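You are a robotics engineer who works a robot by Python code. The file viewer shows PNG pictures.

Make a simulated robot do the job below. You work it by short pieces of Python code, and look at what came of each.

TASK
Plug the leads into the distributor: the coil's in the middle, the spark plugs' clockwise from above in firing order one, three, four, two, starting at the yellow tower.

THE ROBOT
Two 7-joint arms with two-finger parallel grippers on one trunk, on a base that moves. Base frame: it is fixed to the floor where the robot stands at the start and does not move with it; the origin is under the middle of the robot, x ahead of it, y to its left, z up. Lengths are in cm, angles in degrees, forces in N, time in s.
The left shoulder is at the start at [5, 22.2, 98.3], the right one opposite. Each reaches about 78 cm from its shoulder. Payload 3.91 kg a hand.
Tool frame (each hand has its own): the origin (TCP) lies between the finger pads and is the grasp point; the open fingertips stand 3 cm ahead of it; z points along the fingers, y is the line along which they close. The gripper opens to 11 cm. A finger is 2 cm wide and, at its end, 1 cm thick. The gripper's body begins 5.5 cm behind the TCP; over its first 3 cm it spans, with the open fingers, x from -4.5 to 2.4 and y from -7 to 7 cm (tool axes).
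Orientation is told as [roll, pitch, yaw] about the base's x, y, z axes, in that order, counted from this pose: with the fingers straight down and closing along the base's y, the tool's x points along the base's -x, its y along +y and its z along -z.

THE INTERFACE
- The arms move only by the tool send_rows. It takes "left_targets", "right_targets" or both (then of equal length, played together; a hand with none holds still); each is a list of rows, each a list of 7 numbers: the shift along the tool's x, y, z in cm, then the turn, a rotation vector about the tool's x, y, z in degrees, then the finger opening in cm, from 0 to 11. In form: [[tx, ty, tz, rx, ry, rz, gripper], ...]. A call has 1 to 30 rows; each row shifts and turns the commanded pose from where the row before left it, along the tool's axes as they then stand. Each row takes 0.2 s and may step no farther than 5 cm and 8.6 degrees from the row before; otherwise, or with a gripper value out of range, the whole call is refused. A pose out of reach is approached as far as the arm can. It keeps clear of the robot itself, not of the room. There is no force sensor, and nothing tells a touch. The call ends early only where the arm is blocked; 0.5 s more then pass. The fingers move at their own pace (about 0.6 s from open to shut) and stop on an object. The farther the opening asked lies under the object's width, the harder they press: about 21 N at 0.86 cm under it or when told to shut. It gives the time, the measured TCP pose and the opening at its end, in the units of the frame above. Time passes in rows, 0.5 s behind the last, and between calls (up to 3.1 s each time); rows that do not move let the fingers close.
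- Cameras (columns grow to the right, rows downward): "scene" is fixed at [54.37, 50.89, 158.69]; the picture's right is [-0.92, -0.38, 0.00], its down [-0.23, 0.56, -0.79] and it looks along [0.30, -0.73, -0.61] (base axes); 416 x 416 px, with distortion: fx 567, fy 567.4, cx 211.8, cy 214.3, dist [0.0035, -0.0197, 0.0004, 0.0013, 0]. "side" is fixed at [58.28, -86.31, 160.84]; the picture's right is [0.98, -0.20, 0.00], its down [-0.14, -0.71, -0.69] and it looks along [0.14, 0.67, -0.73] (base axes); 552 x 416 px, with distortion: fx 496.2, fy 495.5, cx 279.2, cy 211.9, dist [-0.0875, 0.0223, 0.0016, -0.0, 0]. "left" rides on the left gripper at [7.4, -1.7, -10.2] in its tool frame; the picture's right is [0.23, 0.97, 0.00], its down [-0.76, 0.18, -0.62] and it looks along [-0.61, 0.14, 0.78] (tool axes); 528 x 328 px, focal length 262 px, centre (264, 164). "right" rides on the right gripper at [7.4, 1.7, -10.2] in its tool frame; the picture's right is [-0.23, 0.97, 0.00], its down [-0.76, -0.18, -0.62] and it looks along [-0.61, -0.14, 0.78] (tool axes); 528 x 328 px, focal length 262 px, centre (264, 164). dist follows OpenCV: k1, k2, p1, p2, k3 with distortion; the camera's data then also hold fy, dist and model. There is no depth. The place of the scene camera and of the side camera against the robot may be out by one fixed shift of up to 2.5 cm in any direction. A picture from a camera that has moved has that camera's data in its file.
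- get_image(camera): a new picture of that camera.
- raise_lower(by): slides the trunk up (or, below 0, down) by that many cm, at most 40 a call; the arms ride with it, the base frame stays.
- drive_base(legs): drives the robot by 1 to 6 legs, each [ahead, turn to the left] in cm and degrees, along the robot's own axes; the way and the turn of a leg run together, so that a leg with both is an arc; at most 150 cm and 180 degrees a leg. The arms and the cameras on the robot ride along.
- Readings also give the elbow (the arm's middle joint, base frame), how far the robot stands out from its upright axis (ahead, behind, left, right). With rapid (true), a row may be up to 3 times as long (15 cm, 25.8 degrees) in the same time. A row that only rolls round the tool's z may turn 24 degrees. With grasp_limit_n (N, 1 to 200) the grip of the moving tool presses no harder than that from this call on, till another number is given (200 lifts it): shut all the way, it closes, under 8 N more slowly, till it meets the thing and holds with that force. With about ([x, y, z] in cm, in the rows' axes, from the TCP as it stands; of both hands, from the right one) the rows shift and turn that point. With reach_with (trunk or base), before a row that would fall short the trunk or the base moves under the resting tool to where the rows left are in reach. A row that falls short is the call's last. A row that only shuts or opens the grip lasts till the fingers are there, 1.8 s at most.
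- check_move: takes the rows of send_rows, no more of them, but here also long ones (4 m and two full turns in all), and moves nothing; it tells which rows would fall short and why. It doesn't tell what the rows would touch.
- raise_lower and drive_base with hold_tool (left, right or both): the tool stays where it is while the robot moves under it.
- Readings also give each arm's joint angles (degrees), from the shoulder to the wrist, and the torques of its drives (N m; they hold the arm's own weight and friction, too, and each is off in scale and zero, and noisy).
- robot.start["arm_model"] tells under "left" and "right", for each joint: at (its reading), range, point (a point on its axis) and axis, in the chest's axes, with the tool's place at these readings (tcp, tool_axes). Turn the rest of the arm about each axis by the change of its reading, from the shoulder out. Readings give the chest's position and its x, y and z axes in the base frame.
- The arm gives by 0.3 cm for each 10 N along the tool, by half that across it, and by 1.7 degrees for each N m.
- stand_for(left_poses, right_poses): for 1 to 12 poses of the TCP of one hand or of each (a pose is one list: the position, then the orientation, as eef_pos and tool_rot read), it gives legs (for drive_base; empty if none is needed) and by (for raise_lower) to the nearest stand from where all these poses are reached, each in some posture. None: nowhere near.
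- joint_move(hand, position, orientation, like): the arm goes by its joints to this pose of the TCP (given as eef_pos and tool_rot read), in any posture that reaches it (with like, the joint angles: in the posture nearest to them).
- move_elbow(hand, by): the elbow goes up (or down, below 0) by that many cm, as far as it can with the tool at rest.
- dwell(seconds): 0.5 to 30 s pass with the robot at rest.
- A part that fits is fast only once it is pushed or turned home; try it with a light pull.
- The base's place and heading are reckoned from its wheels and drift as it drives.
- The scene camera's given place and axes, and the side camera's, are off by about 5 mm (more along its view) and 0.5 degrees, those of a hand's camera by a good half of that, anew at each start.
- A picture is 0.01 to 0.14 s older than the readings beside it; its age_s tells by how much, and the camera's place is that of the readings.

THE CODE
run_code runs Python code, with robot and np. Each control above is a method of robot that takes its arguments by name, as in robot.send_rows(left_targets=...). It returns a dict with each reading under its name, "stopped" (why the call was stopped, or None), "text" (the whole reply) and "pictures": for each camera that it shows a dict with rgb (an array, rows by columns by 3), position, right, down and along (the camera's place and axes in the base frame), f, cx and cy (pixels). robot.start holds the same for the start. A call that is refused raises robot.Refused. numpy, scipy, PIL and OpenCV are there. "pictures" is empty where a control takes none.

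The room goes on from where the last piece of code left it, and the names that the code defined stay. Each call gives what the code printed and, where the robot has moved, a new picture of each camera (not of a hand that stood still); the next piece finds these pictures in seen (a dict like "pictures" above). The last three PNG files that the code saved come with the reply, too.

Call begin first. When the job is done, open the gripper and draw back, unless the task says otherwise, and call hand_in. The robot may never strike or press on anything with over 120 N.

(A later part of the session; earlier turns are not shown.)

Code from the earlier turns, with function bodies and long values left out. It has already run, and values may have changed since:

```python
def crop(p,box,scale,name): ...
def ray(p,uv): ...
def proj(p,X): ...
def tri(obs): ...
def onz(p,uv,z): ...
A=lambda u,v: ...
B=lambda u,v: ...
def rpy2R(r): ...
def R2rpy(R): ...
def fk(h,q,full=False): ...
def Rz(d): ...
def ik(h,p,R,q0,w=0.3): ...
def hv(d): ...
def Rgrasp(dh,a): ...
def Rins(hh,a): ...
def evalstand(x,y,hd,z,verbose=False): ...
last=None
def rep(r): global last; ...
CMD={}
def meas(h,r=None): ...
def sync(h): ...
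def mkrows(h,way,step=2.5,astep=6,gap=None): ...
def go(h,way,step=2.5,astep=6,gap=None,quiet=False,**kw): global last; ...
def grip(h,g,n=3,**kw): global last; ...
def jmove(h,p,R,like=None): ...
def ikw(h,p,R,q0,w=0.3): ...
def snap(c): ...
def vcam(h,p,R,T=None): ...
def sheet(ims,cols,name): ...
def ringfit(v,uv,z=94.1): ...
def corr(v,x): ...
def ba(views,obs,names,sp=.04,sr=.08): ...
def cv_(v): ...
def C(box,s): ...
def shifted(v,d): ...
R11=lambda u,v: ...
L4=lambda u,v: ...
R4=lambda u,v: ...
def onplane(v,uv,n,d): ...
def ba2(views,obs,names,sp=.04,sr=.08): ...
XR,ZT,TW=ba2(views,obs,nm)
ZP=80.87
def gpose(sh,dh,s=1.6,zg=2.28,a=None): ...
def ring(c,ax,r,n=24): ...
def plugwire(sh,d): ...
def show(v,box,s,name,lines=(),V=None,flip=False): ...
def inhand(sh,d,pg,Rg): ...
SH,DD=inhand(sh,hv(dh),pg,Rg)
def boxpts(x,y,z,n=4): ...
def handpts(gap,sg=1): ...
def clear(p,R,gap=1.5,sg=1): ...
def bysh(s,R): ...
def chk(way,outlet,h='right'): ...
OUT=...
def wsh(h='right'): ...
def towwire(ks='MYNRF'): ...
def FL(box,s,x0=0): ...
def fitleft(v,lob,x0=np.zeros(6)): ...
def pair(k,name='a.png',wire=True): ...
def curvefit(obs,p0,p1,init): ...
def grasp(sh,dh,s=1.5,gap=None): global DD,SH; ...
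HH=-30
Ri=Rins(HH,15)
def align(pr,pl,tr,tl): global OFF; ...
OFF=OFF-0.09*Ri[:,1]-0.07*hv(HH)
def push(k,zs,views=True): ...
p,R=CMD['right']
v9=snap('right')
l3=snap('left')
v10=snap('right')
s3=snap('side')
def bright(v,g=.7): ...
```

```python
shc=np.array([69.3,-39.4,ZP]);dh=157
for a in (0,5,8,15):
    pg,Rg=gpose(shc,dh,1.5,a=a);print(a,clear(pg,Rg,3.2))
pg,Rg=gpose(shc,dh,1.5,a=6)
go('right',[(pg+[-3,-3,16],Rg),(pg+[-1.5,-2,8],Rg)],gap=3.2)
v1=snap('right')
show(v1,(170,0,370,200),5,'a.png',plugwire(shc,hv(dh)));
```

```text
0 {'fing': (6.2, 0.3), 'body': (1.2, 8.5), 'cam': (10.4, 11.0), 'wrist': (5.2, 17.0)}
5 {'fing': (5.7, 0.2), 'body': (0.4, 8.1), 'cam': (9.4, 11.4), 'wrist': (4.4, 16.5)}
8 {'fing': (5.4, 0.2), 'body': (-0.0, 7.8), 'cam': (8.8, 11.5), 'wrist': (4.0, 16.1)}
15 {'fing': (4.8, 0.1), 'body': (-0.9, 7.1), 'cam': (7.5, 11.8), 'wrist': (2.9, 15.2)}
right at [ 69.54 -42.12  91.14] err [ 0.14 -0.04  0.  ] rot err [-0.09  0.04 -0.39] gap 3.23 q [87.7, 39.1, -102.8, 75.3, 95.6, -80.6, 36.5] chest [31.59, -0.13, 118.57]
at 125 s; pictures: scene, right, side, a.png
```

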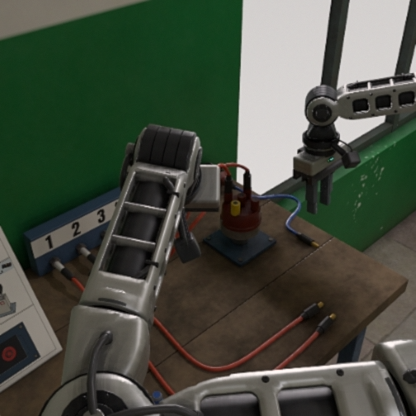

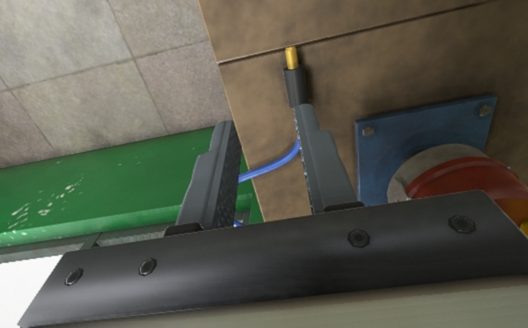

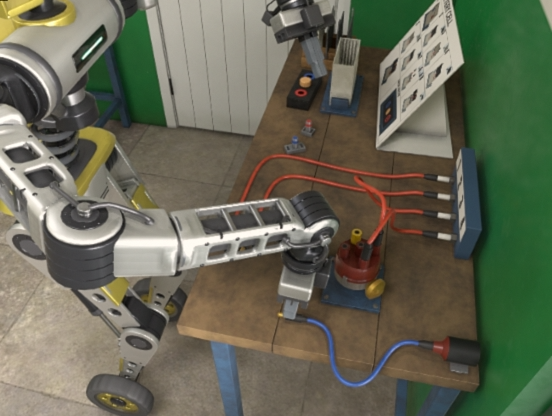

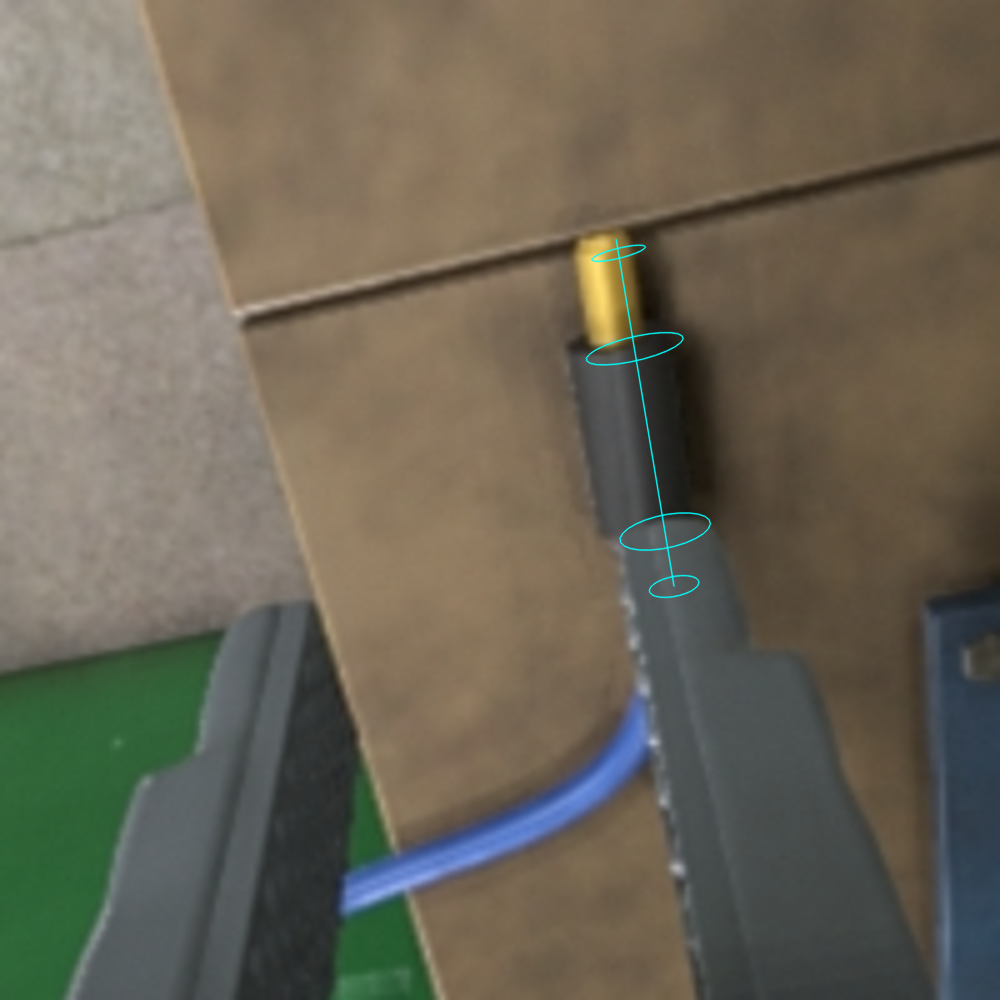

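```python
h_=C((170,0),5);V=cv_(v1)
t_=onz(V,h_(602,235),ZP);s_=onz(V,h_(617,340),ZP);m_=onz(V,h_(647,527),ZP);print(t_,s_,m_,np.degrees(np.arctan2(*(t_-m_)[1::-1])))
dh=float(np.degrees(np.arctan2(*(t_-m_)[1::-1])));shc=s_;AG=6
pg,Rg=gpose(shc,dh,1.5,zg=2.2);print(clear(pg,Rg,3.2))
go('right',[(pg+[0,0,5],Rg),(pg+[0,0,1.5],Rg)],step=1.2)
v3=snap('right');s3=snap('side')
show(v3,(190,40,350,200),6,'a.png',plugwire(shc,hv(dh)));crop(s3,(250,200,420,350),5,'b.png')
```

```text
[ 67.67 -38.91  80.87] [ 69.05 -39.55  80.87] [ 71.84 -40.77  80.87] 155.95911687054672
{'fing': (5.9, 0.1), 'body': (0.5, 7.9), 'cam': (9.4, 11.3), 'wrist': (4.3, 16.3)}
right at [ 70.68 -40.39  84.64] err [ 0.05 -0.14  0.08] rot err [ 0.04  0.09 -0.26] gap 3.23 q [79.9, 33.3, -103.0, 68.3, 92.7, -74.5, 37.1] chest [31.6, -0.13, 118.57]
at 126 s; pictures: scene, right, side, a.png, b.png
```

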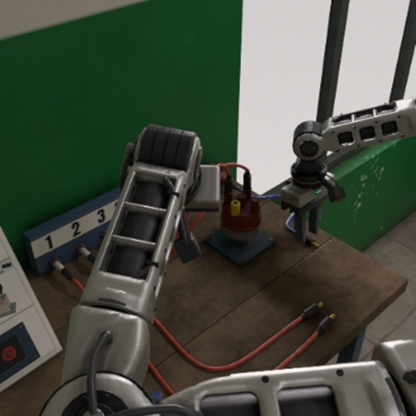

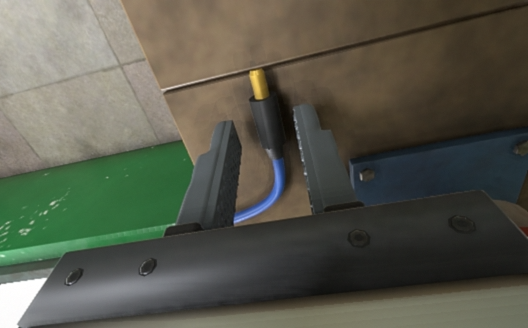

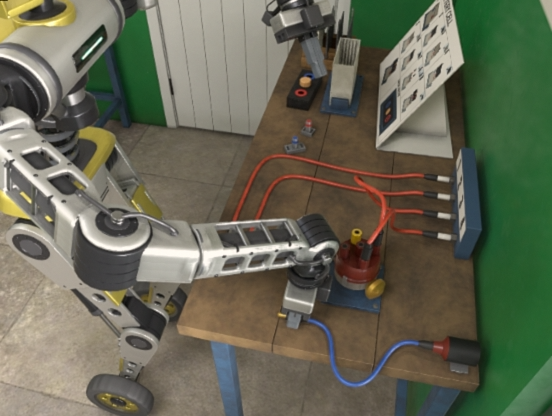

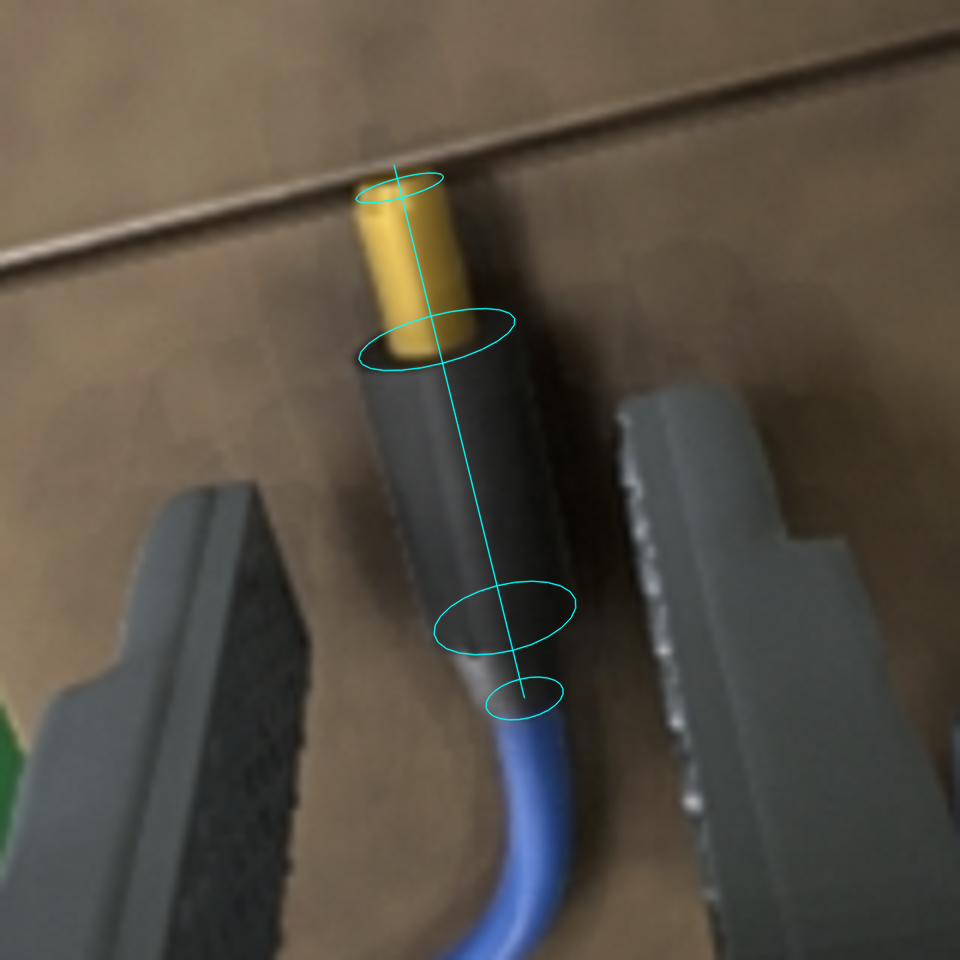

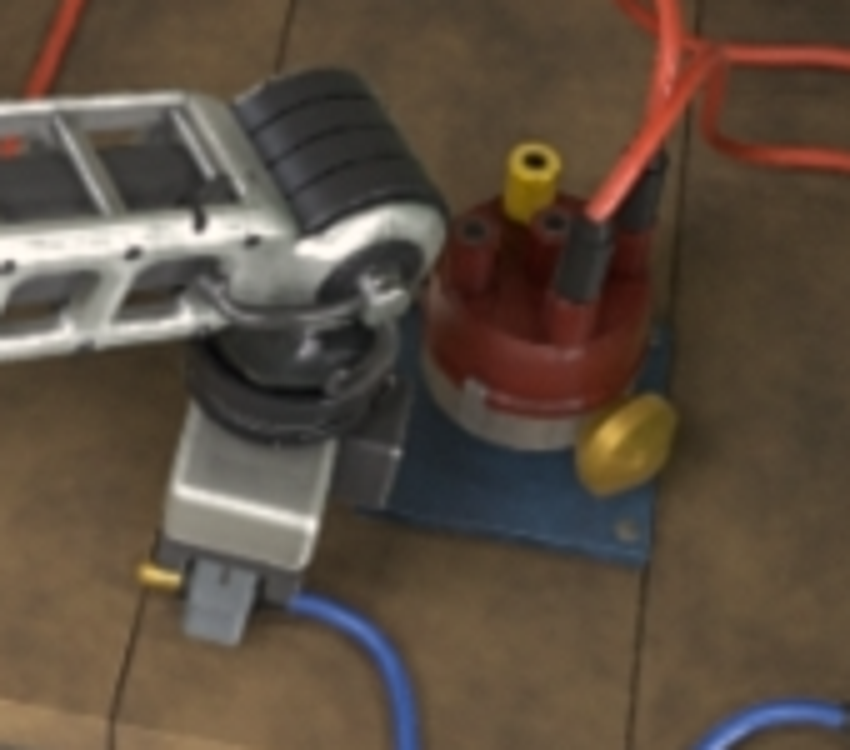

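```python
grasp(shc-0.02*Rg[:,1],dh)
HH=-32;Ri=Rins(HH,6)
way=[bysh((70,-41,90),Rins(-24,80)),bysh((74.5,-39,94.3),Rins(-26,45)),bysh((77.5,-35.5,95.0),Rins(-30,15)),bysh(TW['M']-4.2*hv(HH)+[0,0,2.3],Ri)]
chk(way,OUT['c'])
```

```text
right at [ 70.66 -40.42  83.17] err [ 0.03 -0.15  0.03] rot err [ 0.04  0.09 -0.26] gap 3.23 q [79.2, 32.2, -105.0, 66.5, 93.6, -72.3, 36.3] chest [31.46, -0.02, 118.6]
right gap 1.92 None
right gap 1.47 None
right at [ 70.65 -40.33  86.22] err [ 0.02 -0.06  0.08] rot err [ 0.04  0.09 -0.36] gap 1.47 q [82.1, 34.1, -103.8, 70.0, 93.9, -75.5, 37.7] chest [31.45, -0.02, 118.59]
[ 69.3 -40.   85.9] span 19.5 {'fing': (6.9, 5.4), 'body': (1.8, 13.6), 'cam': (10.9, 16.2), 'wrist': (10.1, 22.1)}
[ 69.7 -40.5  87.9] span 19.7 {'fing': (7.0, 7.6), 'body': (4.2, 15.6), 'cam': (12.1, 17.5), 'wrist': (12.8, 23.9)}
[ 70. -41.  90.] span 20.3 {'fing': (7.1, 9.7), 'body': (6.8, 17.5), 'cam': (13.4, 18.6), 'wrist': (15.5, 25.4)}
[ 71.5 -40.3  91.3] span 20.6 {'fing': (5.6, 11.1), 'body': (8.6, 18.2), 'cam': (13.6, 17.5), 'wrist': (17.3, 25.1)}
[ 73.  -39.7  92.7] span 21.4 {'fing': (4.3, 12.6), 'body': (9.8, 18.7), 'cam': (13.6, 16.4), 'wrist': (18.5, 24.4)}
[ 74.5 -39.   94.3] span 22.5 {'fing': (4.0, 14.3), 'body': (10.4, 19.1), 'cam': (13.4, 15.2), 'wrist': (19.0, 23.3)}
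[ 75.5 -37.8  94.5] span 23.3 {'fing': (3.1, 14.6), 'body': (9.9, 18.1), 'cam': (12.6, 12.9), 'wrist': (18.4, 20.8)}
[ 76.5 -36.7  94.7] span 24.1 {'fing': (2.8, 14.9), 'body': (9.3, 16.4), 'cam': (11.9, 10.8), 'wrist': (17.9, 18.3)}
[ 77.5 -35.5  95. ] span 25.1 {'fing': (3.0, 15.3), 'body': (8.8, 14.8), 'cam': (11.2, 8.8), 'wrist': (17.2, 15.7)}
[ 78.6 -34.   94.8] span 25.6 {'fing': (2.9, 15.1), 'body': (8.4, 13.7), 'cam': (10.7, 7.7), 'wrist': (16.7, 14.2)}
[ 79.8 -32.5  94.7] span 26.2 {'fing': (2.7, 15.0), 'body': (7.9, 12.7), 'cam': (10.3, 6.7), 'wrist': (16.3, 12.8)}
every row is in reach
at 130 s; pictures: scene, right, side, a.png
```

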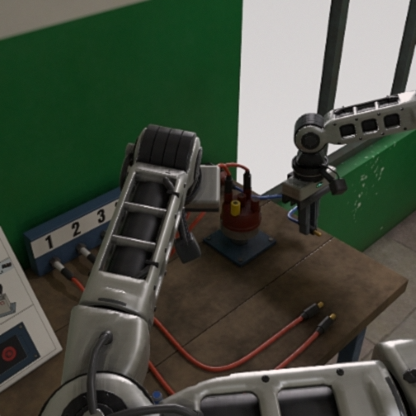

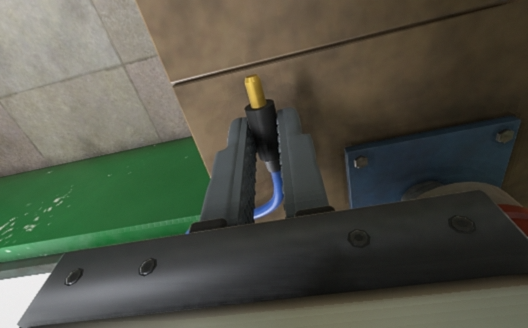

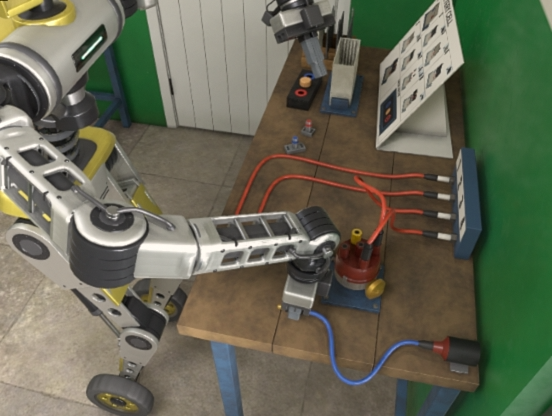

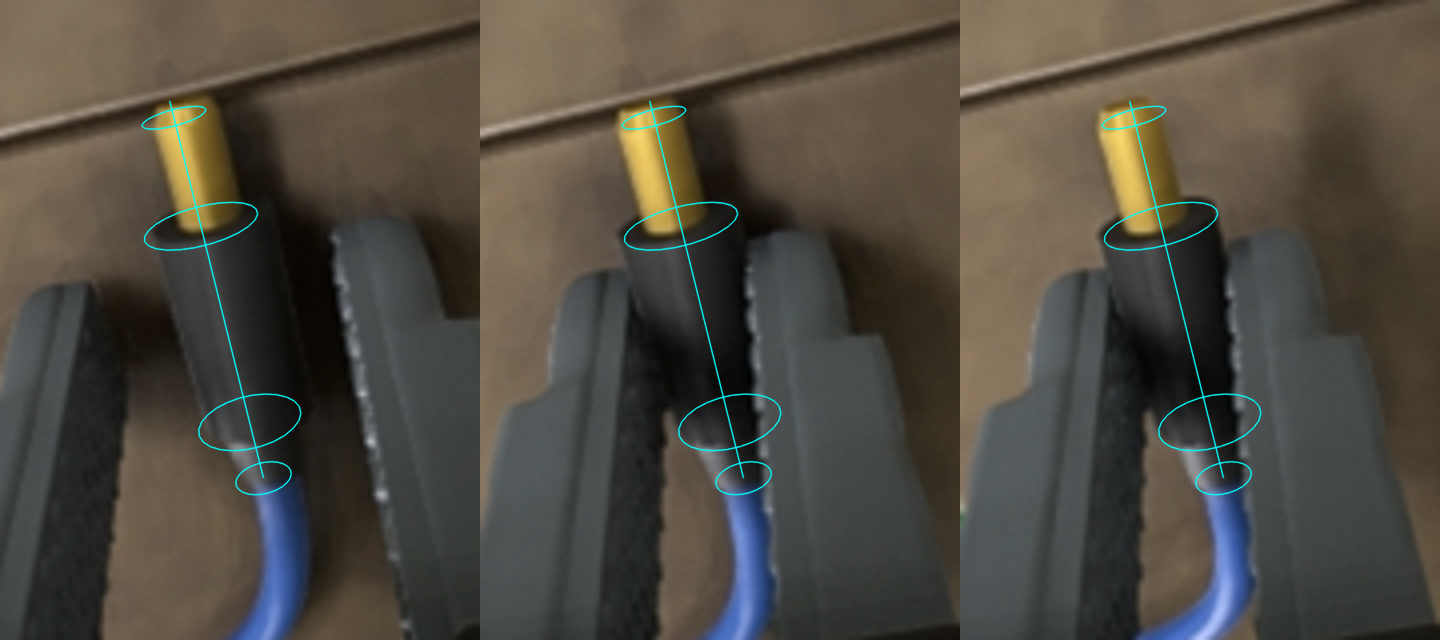

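```python
go('right',way,step=1.5,astep=5)
go('left',[(np.array([86,-13,106.]),Rins(-88,46))])
v7=snap('right');l1=snap('left');s1=snap('side')
crop(s1,(280,180,500,400),4,'b.png');show(l1,(150,0,380,170),5,'c.png',towwire()+plugwire(*wsh()),flip=True);
```

```text
right at [ 78.   -31.31  96.42] err [0.15 0.03 0.01] rot err [ 0.07  0.07 -0.3 ] gap 1.46 q [75.5, 26.9, -111.3, 103.5, -13.7, -90.7, 113.3] chest [31.6, -0.05, 117.96]
left at [ 85.98 -13.   105.87] err [-0.02  0.   -0.13] rot err [-0.1 -0.  -0.2] gap 0.01 q [81.2, 40.0, -74.2, 87.9, 98.7, -58.4, -22.8] chest [31.65, 0.01, 118.14]
at 137 s; pictures: scene, right, left, side, b.png, c.png
```

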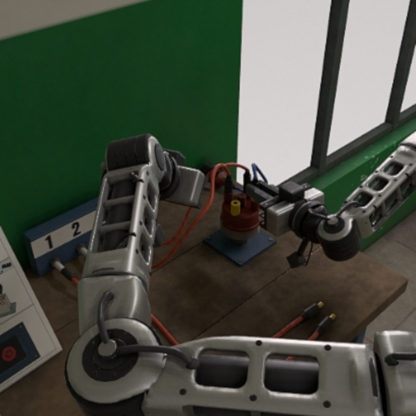

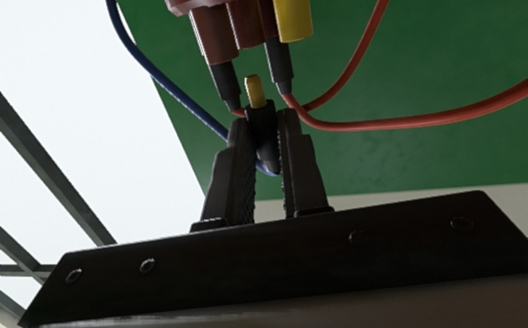

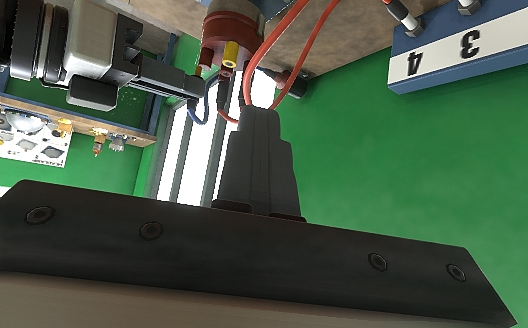

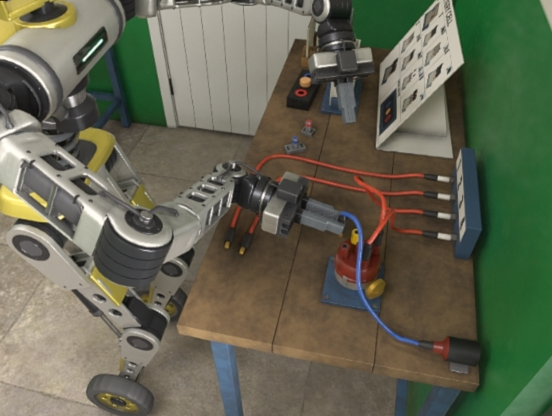

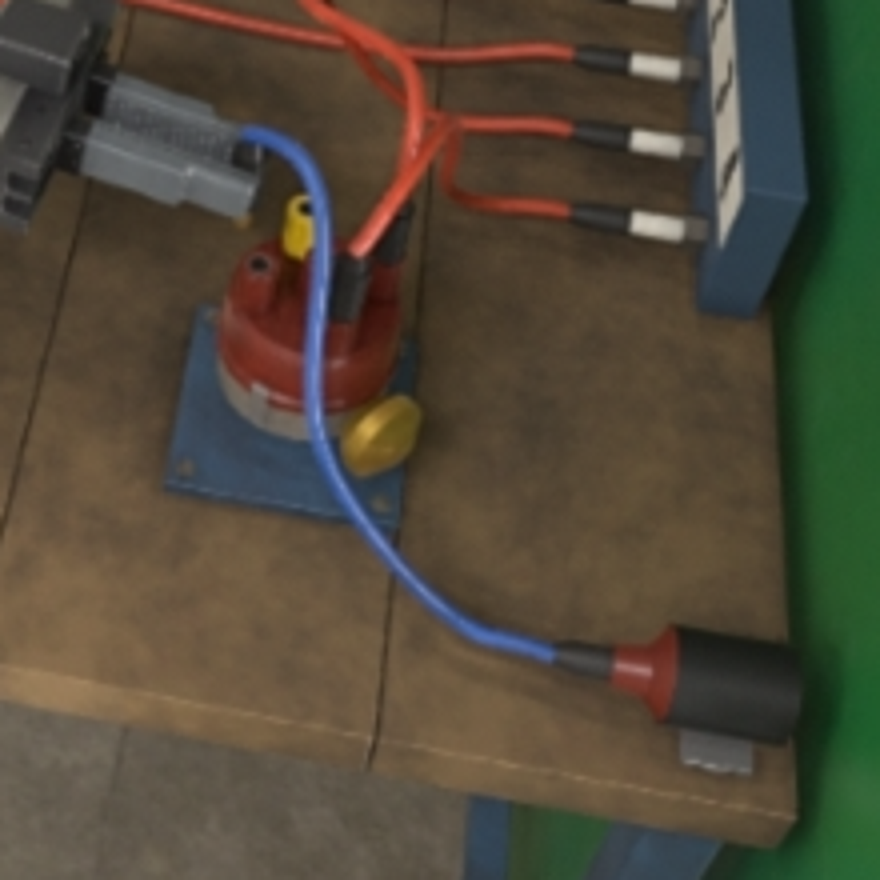

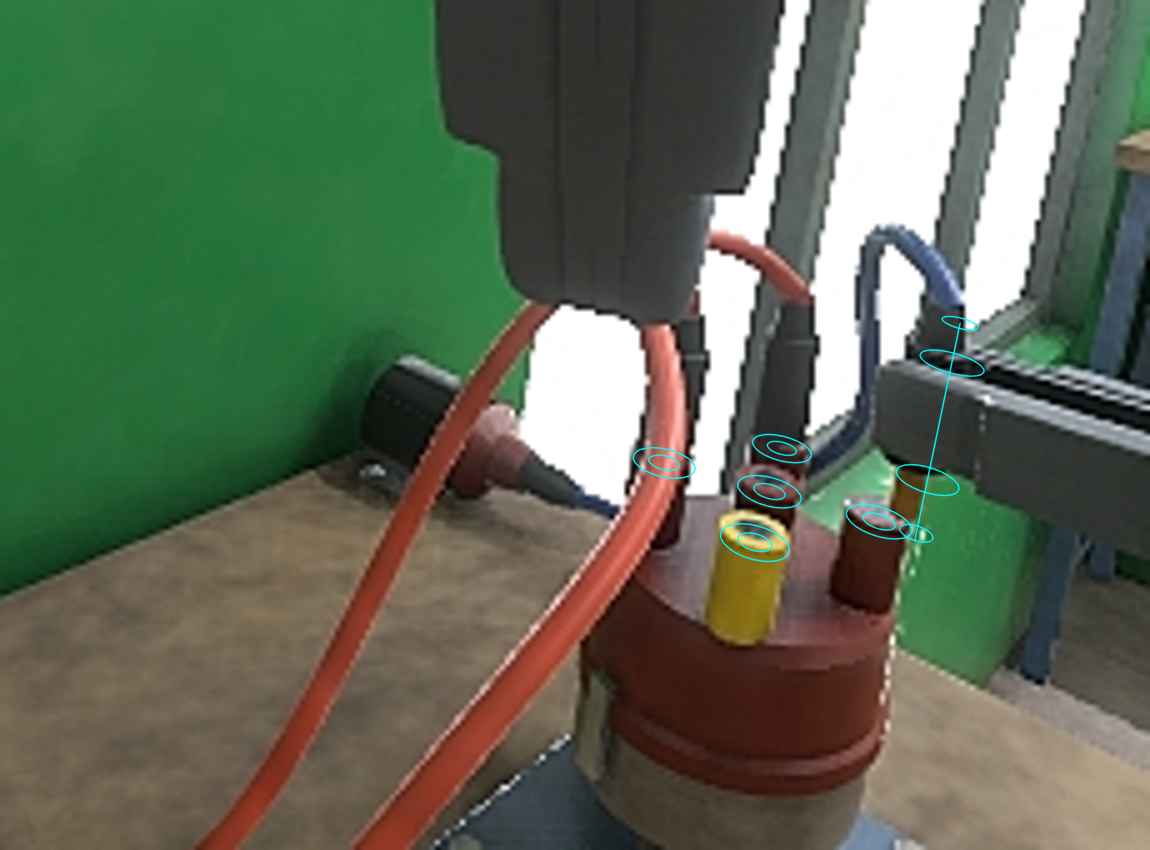

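```python
def pair(k,name='a.png',wire=False):
    l=snap('left');v=snap('right')
    c=proj(cv_(l),TW[k]+[0,0,.7])[0].round().astype(int);bl=(int(c[0]-30),int(c[1]-32),int(c[0]+30),int(c[1]+33));br=(200,30,320,160)
    sheet([show(bright(v,.6),br,6,None,flip=True),show(bright(l,.8),bl,12,None,flip=True)],2,name)
    return cv_(v),cv_(l),FL(br,6),FL(bl,12,720)
OFF=-0.3*hv(HH)
go('right',[bysh(TW['M']+OFF+[0,0,1.8],Ri)],step=.5);print(last['right_joint torques'])
VR,VL,fr,fl=pair('M')
```

```text
right at [ 81.27 -33.49  95.9 ] err [ 0.11 -0.08 -0.01] rot err [ 0.04  0.09 -0.2 ] gap 1.46 q [75.6, 25.6, -110.8, 94.7, -13.2, -83.1, 114.7] chest [31.52, 0.0, 118.24]
[13.63, -0.32, 5.74, -0.45, -1.11, -0.4, -0.08]
at 139 s; pictures: scene, right, side, a.png
```

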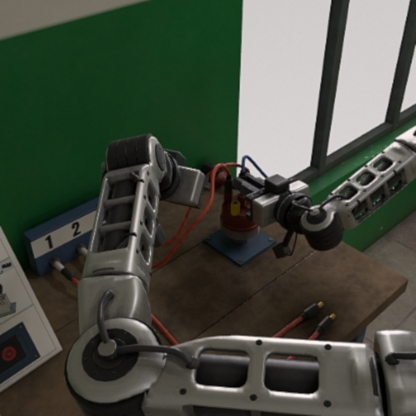

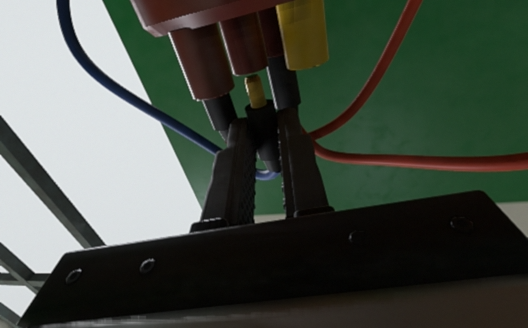

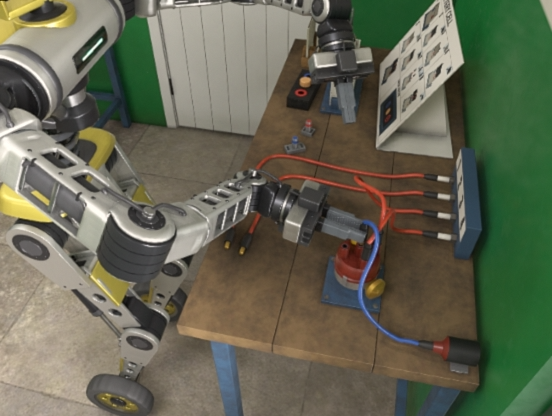

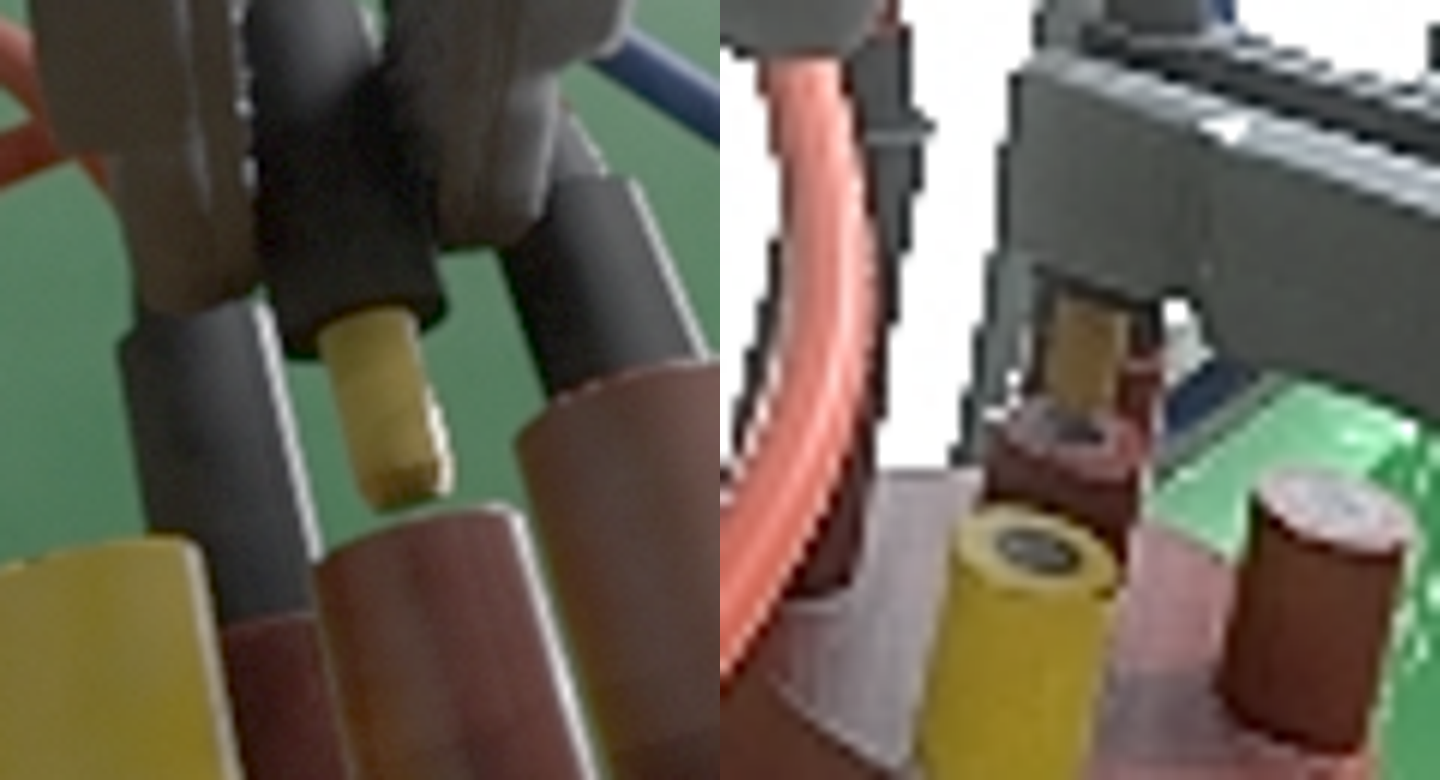

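```python
push('M',(1.2,0.5))
VR,VL,fr,fl=pair('M')
```

```text
right at [ 81.34 -33.53  95.41] err [ 0.18 -0.12  0.1 ] rot err [ 0.01  0.11 -0.2 ] gap 1.46 q [74.8, 25.2, -110.9, 93.8, -13.7, -83.0, 115.1] chest [31.49, 0.01, 118.25]
   z 1.2 shoulder over top 1.29 [13.21, -0.96, 5.6, -0.72, -1.21, -0.26, -0.02]
right at [ 81.27 -33.39  94.76] err [0.11 0.02 0.15] rot err [-0.05 -0.08 -0.2 ] gap 1.46 q [74.0, 25.0, -111.1, 93.0, -14.7, -82.8, 115.7] chest [31.49, 0.02, 118.24]
   z 0.5 shoulder over top 0.65 [11.23, -0.88, 4.43, -0.65, -0.6, -0.11, -0.03]
at 141 s; pictures: scene, right, side, b.png, a.png
```

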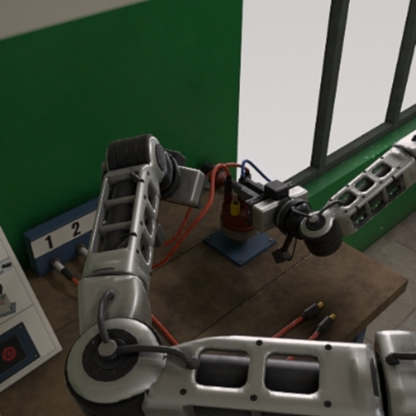

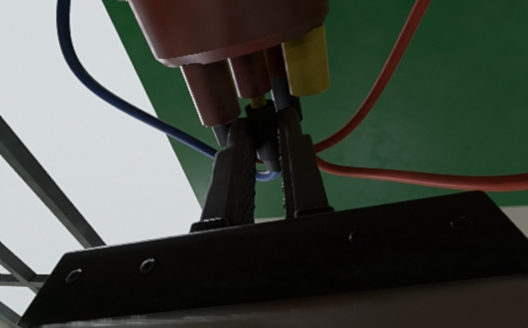

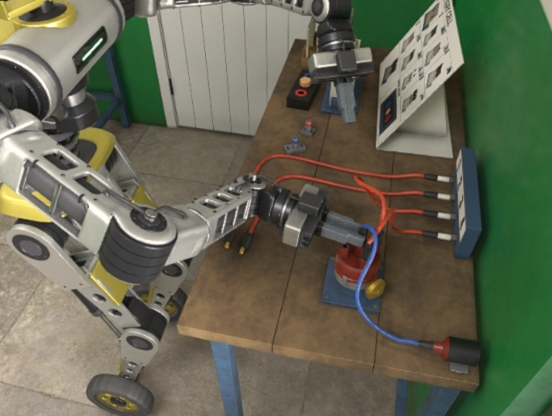

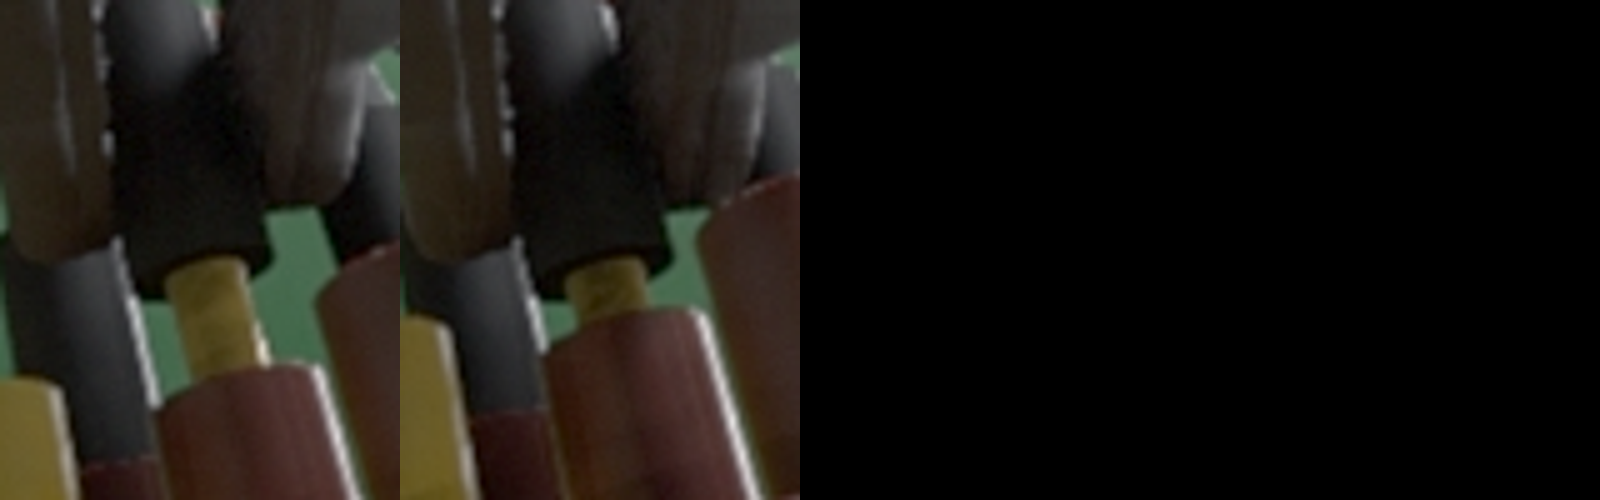

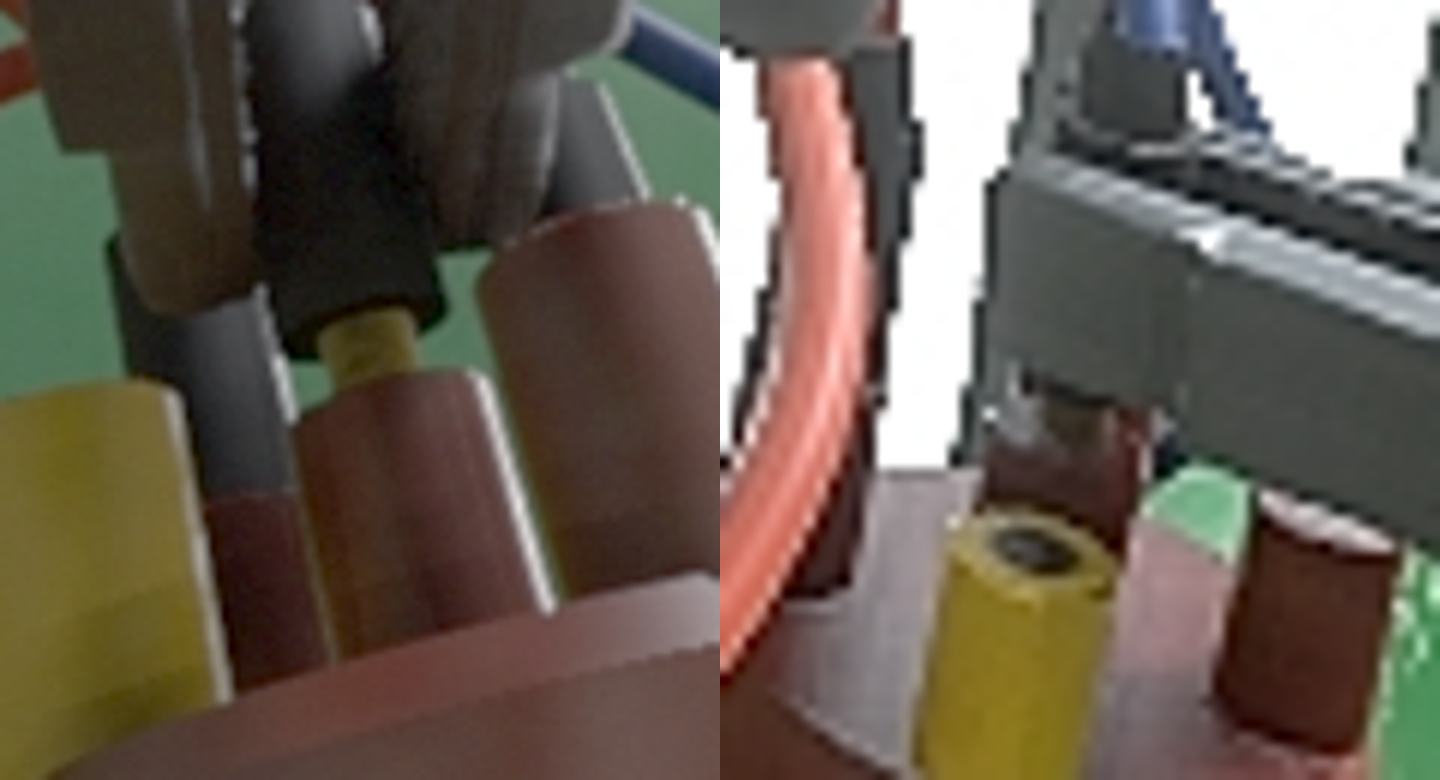

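```python
push('M',(0.0,-0.5,-1.0,-1.35,-0.15,0.18,-1.1,-0.2))
```

```text
right at [ 81.18 -33.46  94.6 ] err [ 0.02 -0.05  0.49] rot err [-0.33 -0.5  -0.2 ] gap 1.46 q [73.5, 24.6, -111.1, 92.2, -15.4, -82.9, 116.0] chest [31.36, -0.09, 118.3]
   z 0.0 shoulder over top 0.51 [8.22, 0.52, 2.59, -0.7, 0.46, 0.64, -0.01]
right at [ 81.15 -33.37  94.2 ] err [-0.01  0.04  0.59] rot err [-0.36 -0.48 -0.3 ] gap 1.46 q [72.8, 24.4, -111.1, 91.5, -15.8, -82.7, 116.3] chest [31.35, -0.1, 118.3]
   z -0.5 shoulder over top 0.11 [7.96, -1.46, 2.66, -0.55, 0.39, 0.96, -0.01]
right at [ 81.13 -33.36  94.17] err [-0.03  0.05  1.06] rot err [-0.39 -0.94 -0.41] gap 1.46 q [73.0, 23.9, -112.1, 90.9, -16.1, -83.0, 117.5] chest [31.36, 0.02, 118.46]
   z -1.0 shoulder over top 0.1 [3.77, -0.98, 0.32, -0.57, 1.72, 1.52, 0.02]
right at [ 81.14 -33.36  94.15] err [-0.02  0.05  1.39] rot err [-0.8  -1.51 -0.61] gap 1.46 q [72.7, 23.7, -112.1, 90.4, -16.6, -83.1, 117.7] chest [31.35, 0.17, 118.3]
   z -1.35 shoulder over top 0.11 [2.42, -0.74, -0.68, -1.14, 2.37, 2.14, 0.05]
right at [ 81.18 -33.4   94.19] err [0.02 0.01 0.23] rot err [-0.24 -0.32 -0.3 ] gap 1.46 q [73.1, 24.4, -111.6, 91.6, -15.5, -82.7, 116.7] chest [31.55, -0.1, 118.46]
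   z -0.15 shoulder over top 0.09 [11.59, -0.21, 4.49, 0.43, -0.29, 0.18, -0.13]
right at [ 81.2  -33.42  94.22] err [ 0.04 -0.01 -0.07] rot err [-0.    0.12 -0.2 ] gap 1.46 q [73.3, 24.6, -111.4, 92.0, -15.1, -82.4, 116.3] chest [31.58, -0.12, 118.46]
   z 0.18 shoulder over top 0.1 [14.67, 0.24, 6.09, 0.03, -1.18, -0.57, -0.15]
right at [ 81.16 -33.38  94.15] err [0.   0.03 1.14] rot err [-0.55 -1.07 -0.61] gap 1.46 q [72.4, 24.0, -111.3, 90.6, -16.6, -82.9, 117.0] chest [31.38, -0.01, 118.43]
   z -1.1 shoulder over top 0.09 [4.74, -1.24, 0.93, -0.99, 1.46, 1.65, 0.07]
right at [ 81.19 -33.42  94.2 ] err [ 0.03 -0.01  0.29] rot err [-0.13 -0.27 -0.2 ] gap 1.46 q [74.0, 24.3, -112.3, 92.0, -14.8, -82.8, 117.1] chest [31.48, -0.11, 118.23]
   z -0.2 shoulder over top 0.1 [12.02, -0.11, 5.05, -0.87, -0.59, -0.31, -0.09]
at 149 s; pictures: scene, right, side, b.png
```

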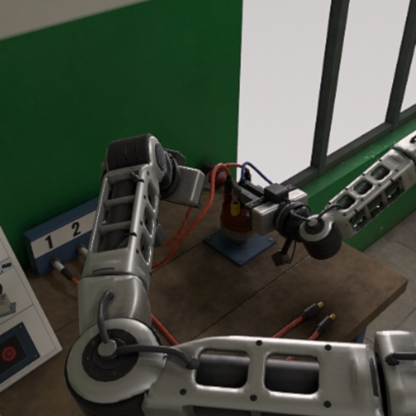

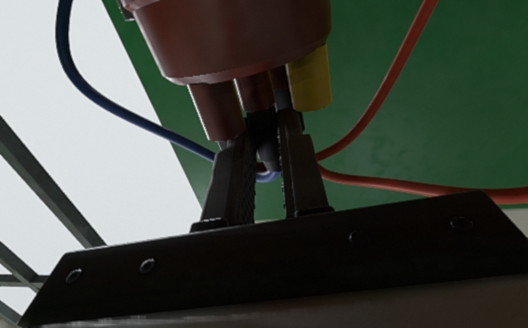

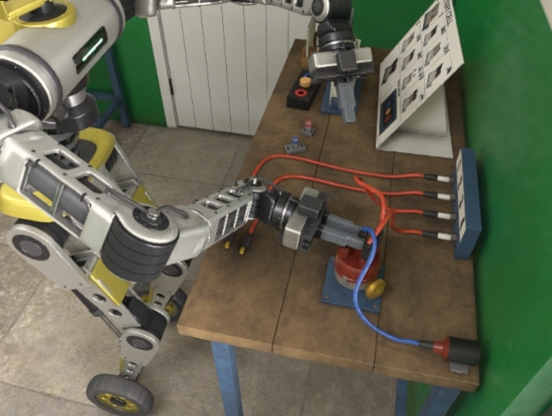

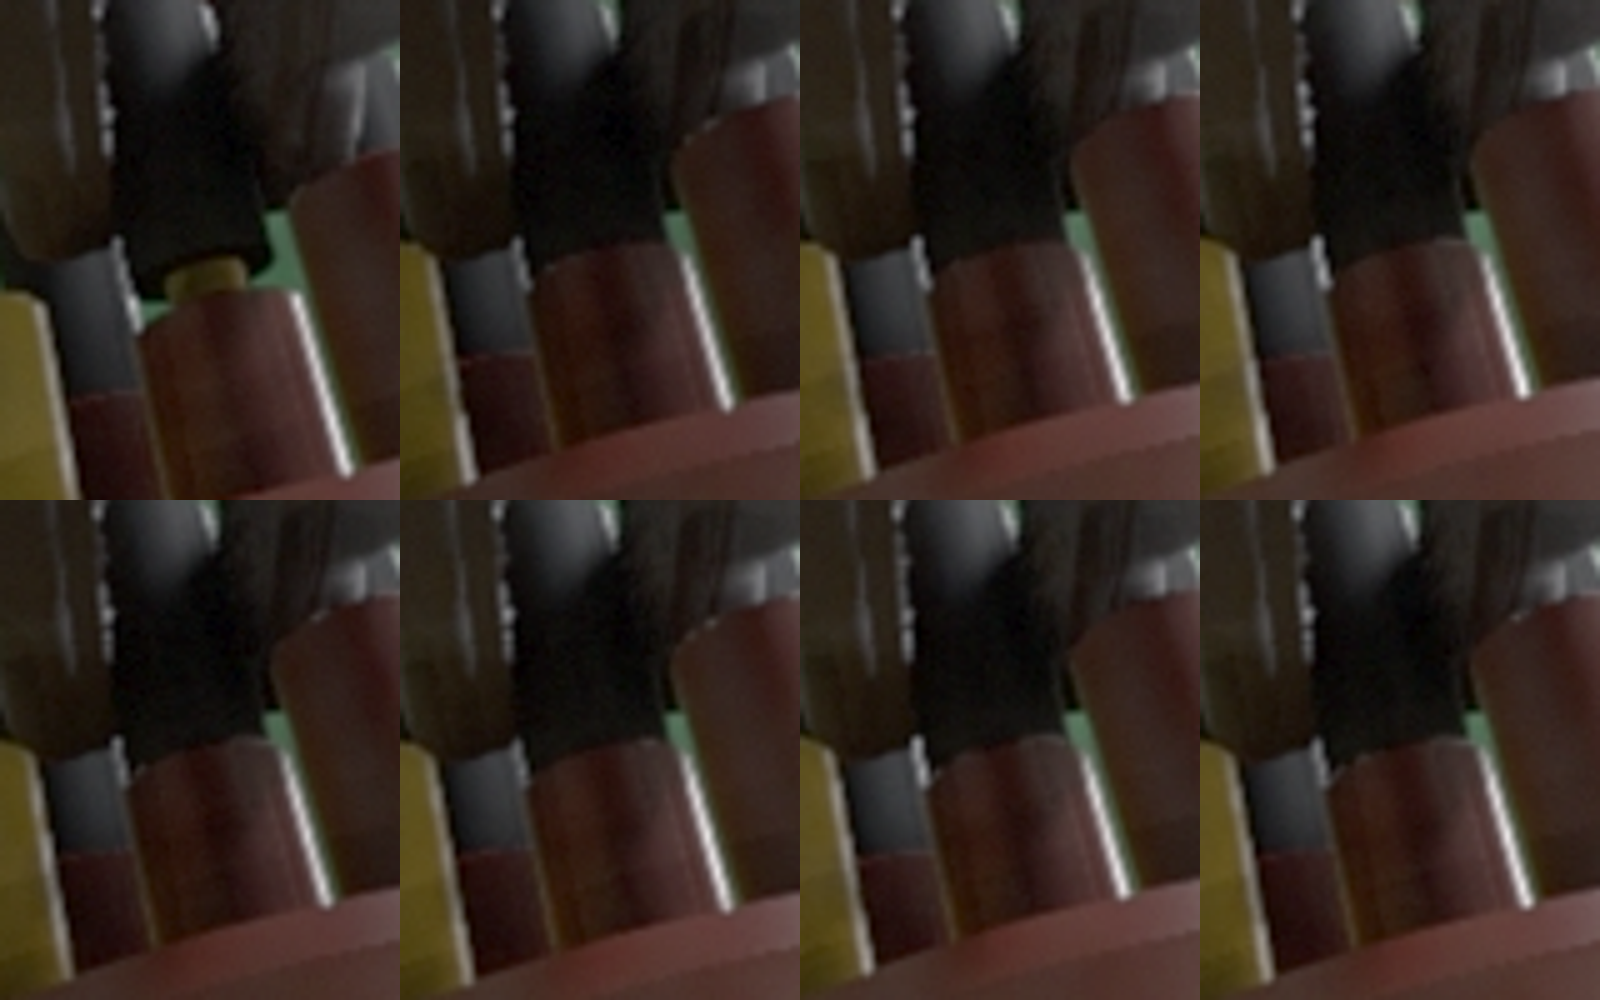

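```python
push('M',(0.42,-0.9,0.0))
grip('right',2.1,3)
p,R=CMD['right']
go('right',[(p-3*hv(HH)+[0,0,.3],R),(p-9*hv(HH)+[0,0,2],R)],step=1)
v9=snap('right');l3=snap('left')
go('left',[(np.array([84,-2,113.]),Rins(-70,52))])
go('right',[(np.array([74,-33,104.]),Rins(-10,60))])
v10=snap('right');s3=snap('side')
sheet([show(bright(v9),(150,0,400,180),3,None,flip=True),show(l3,(150,0,400,180),3,None,flip=True),show(bright(v10),(150,0,400,180),3,None,flip=True),show(s3,(290,160,478,295),4,None)],2,'a.png')
```

```text
right at [ 81.36 -33.53  94.18] err [ 0.2  -0.12 -0.35] rot err [ 0.32  0.62 -0.1 ] gap 1.46 q [74.3, 24.7, -111.9, 92.6, -13.8, -82.4, 116.3] chest [31.76, -0.05, 118.08]
   z 0.42 shoulder over top 0.04 [18.74, 0.42, 8.36, -0.26, -2.51, -1.44, -0.15]
right at [ 81.23 -33.48  94.09] err [ 0.07 -0.07  0.88] rot err [-0.41 -1.04 -0.31] gap 1.46 q [73.1, 24.1, -111.9, 91.2, -16.0, -83.0, 117.3] chest [31.51, -0.01, 118.28]
   z -0.9 shoulder over top 0.02 [8.33, -0.48, 2.73, -1.13, 0.54, 0.82, -0.04]
right at [ 81.27 -33.5   94.13] err [ 0.11 -0.09  0.02] rot err [-0.11 -0.17 -0.2 ] gap 1.46 q [73.5, 24.6, -111.5, 92.0, -15.2, -82.6, 116.5] chest [31.45, -0.06, 118.22]
   z 0.0 shoulder over top 0.03 [13.73, 0.55, 5.5, -0.36, -0.82, -0.44, -0.15]
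right gap 2.15 None
right at [ 73.56 -28.74  96.18] err [ 0.04 -0.1   0.07] rot err [ 0.17  0.25 -0.1 ] gap 2.15 q [73.5, 26.6, -113.4, 111.9, -16.0, -100.1, 113.2] chest [31.45, -0.05, 118.2]
left at [ 83.98  -2.02 112.95] err [-0.02 -0.02 -0.05] rot err [-0.04 -0.18  0.12] gap 0.01 q [93.1, 58.2, -74.3, 107.3, 95.2, -69.0, 2.9] chest [31.52, 0.11, 117.68]
right at [ 74.04 -33.06 104.  ] err [ 0.04 -0.06 -0.  ] rot err [0.15 0.38 0.15] gap 2.15 q [97.5, 43.4, -95.0, 106.6, 71.3, -70.4, 55.2] chest [31.52, -0.01, 118.33]
at 161 s; pictures: scene, right, left, side, b.png, a.png
```

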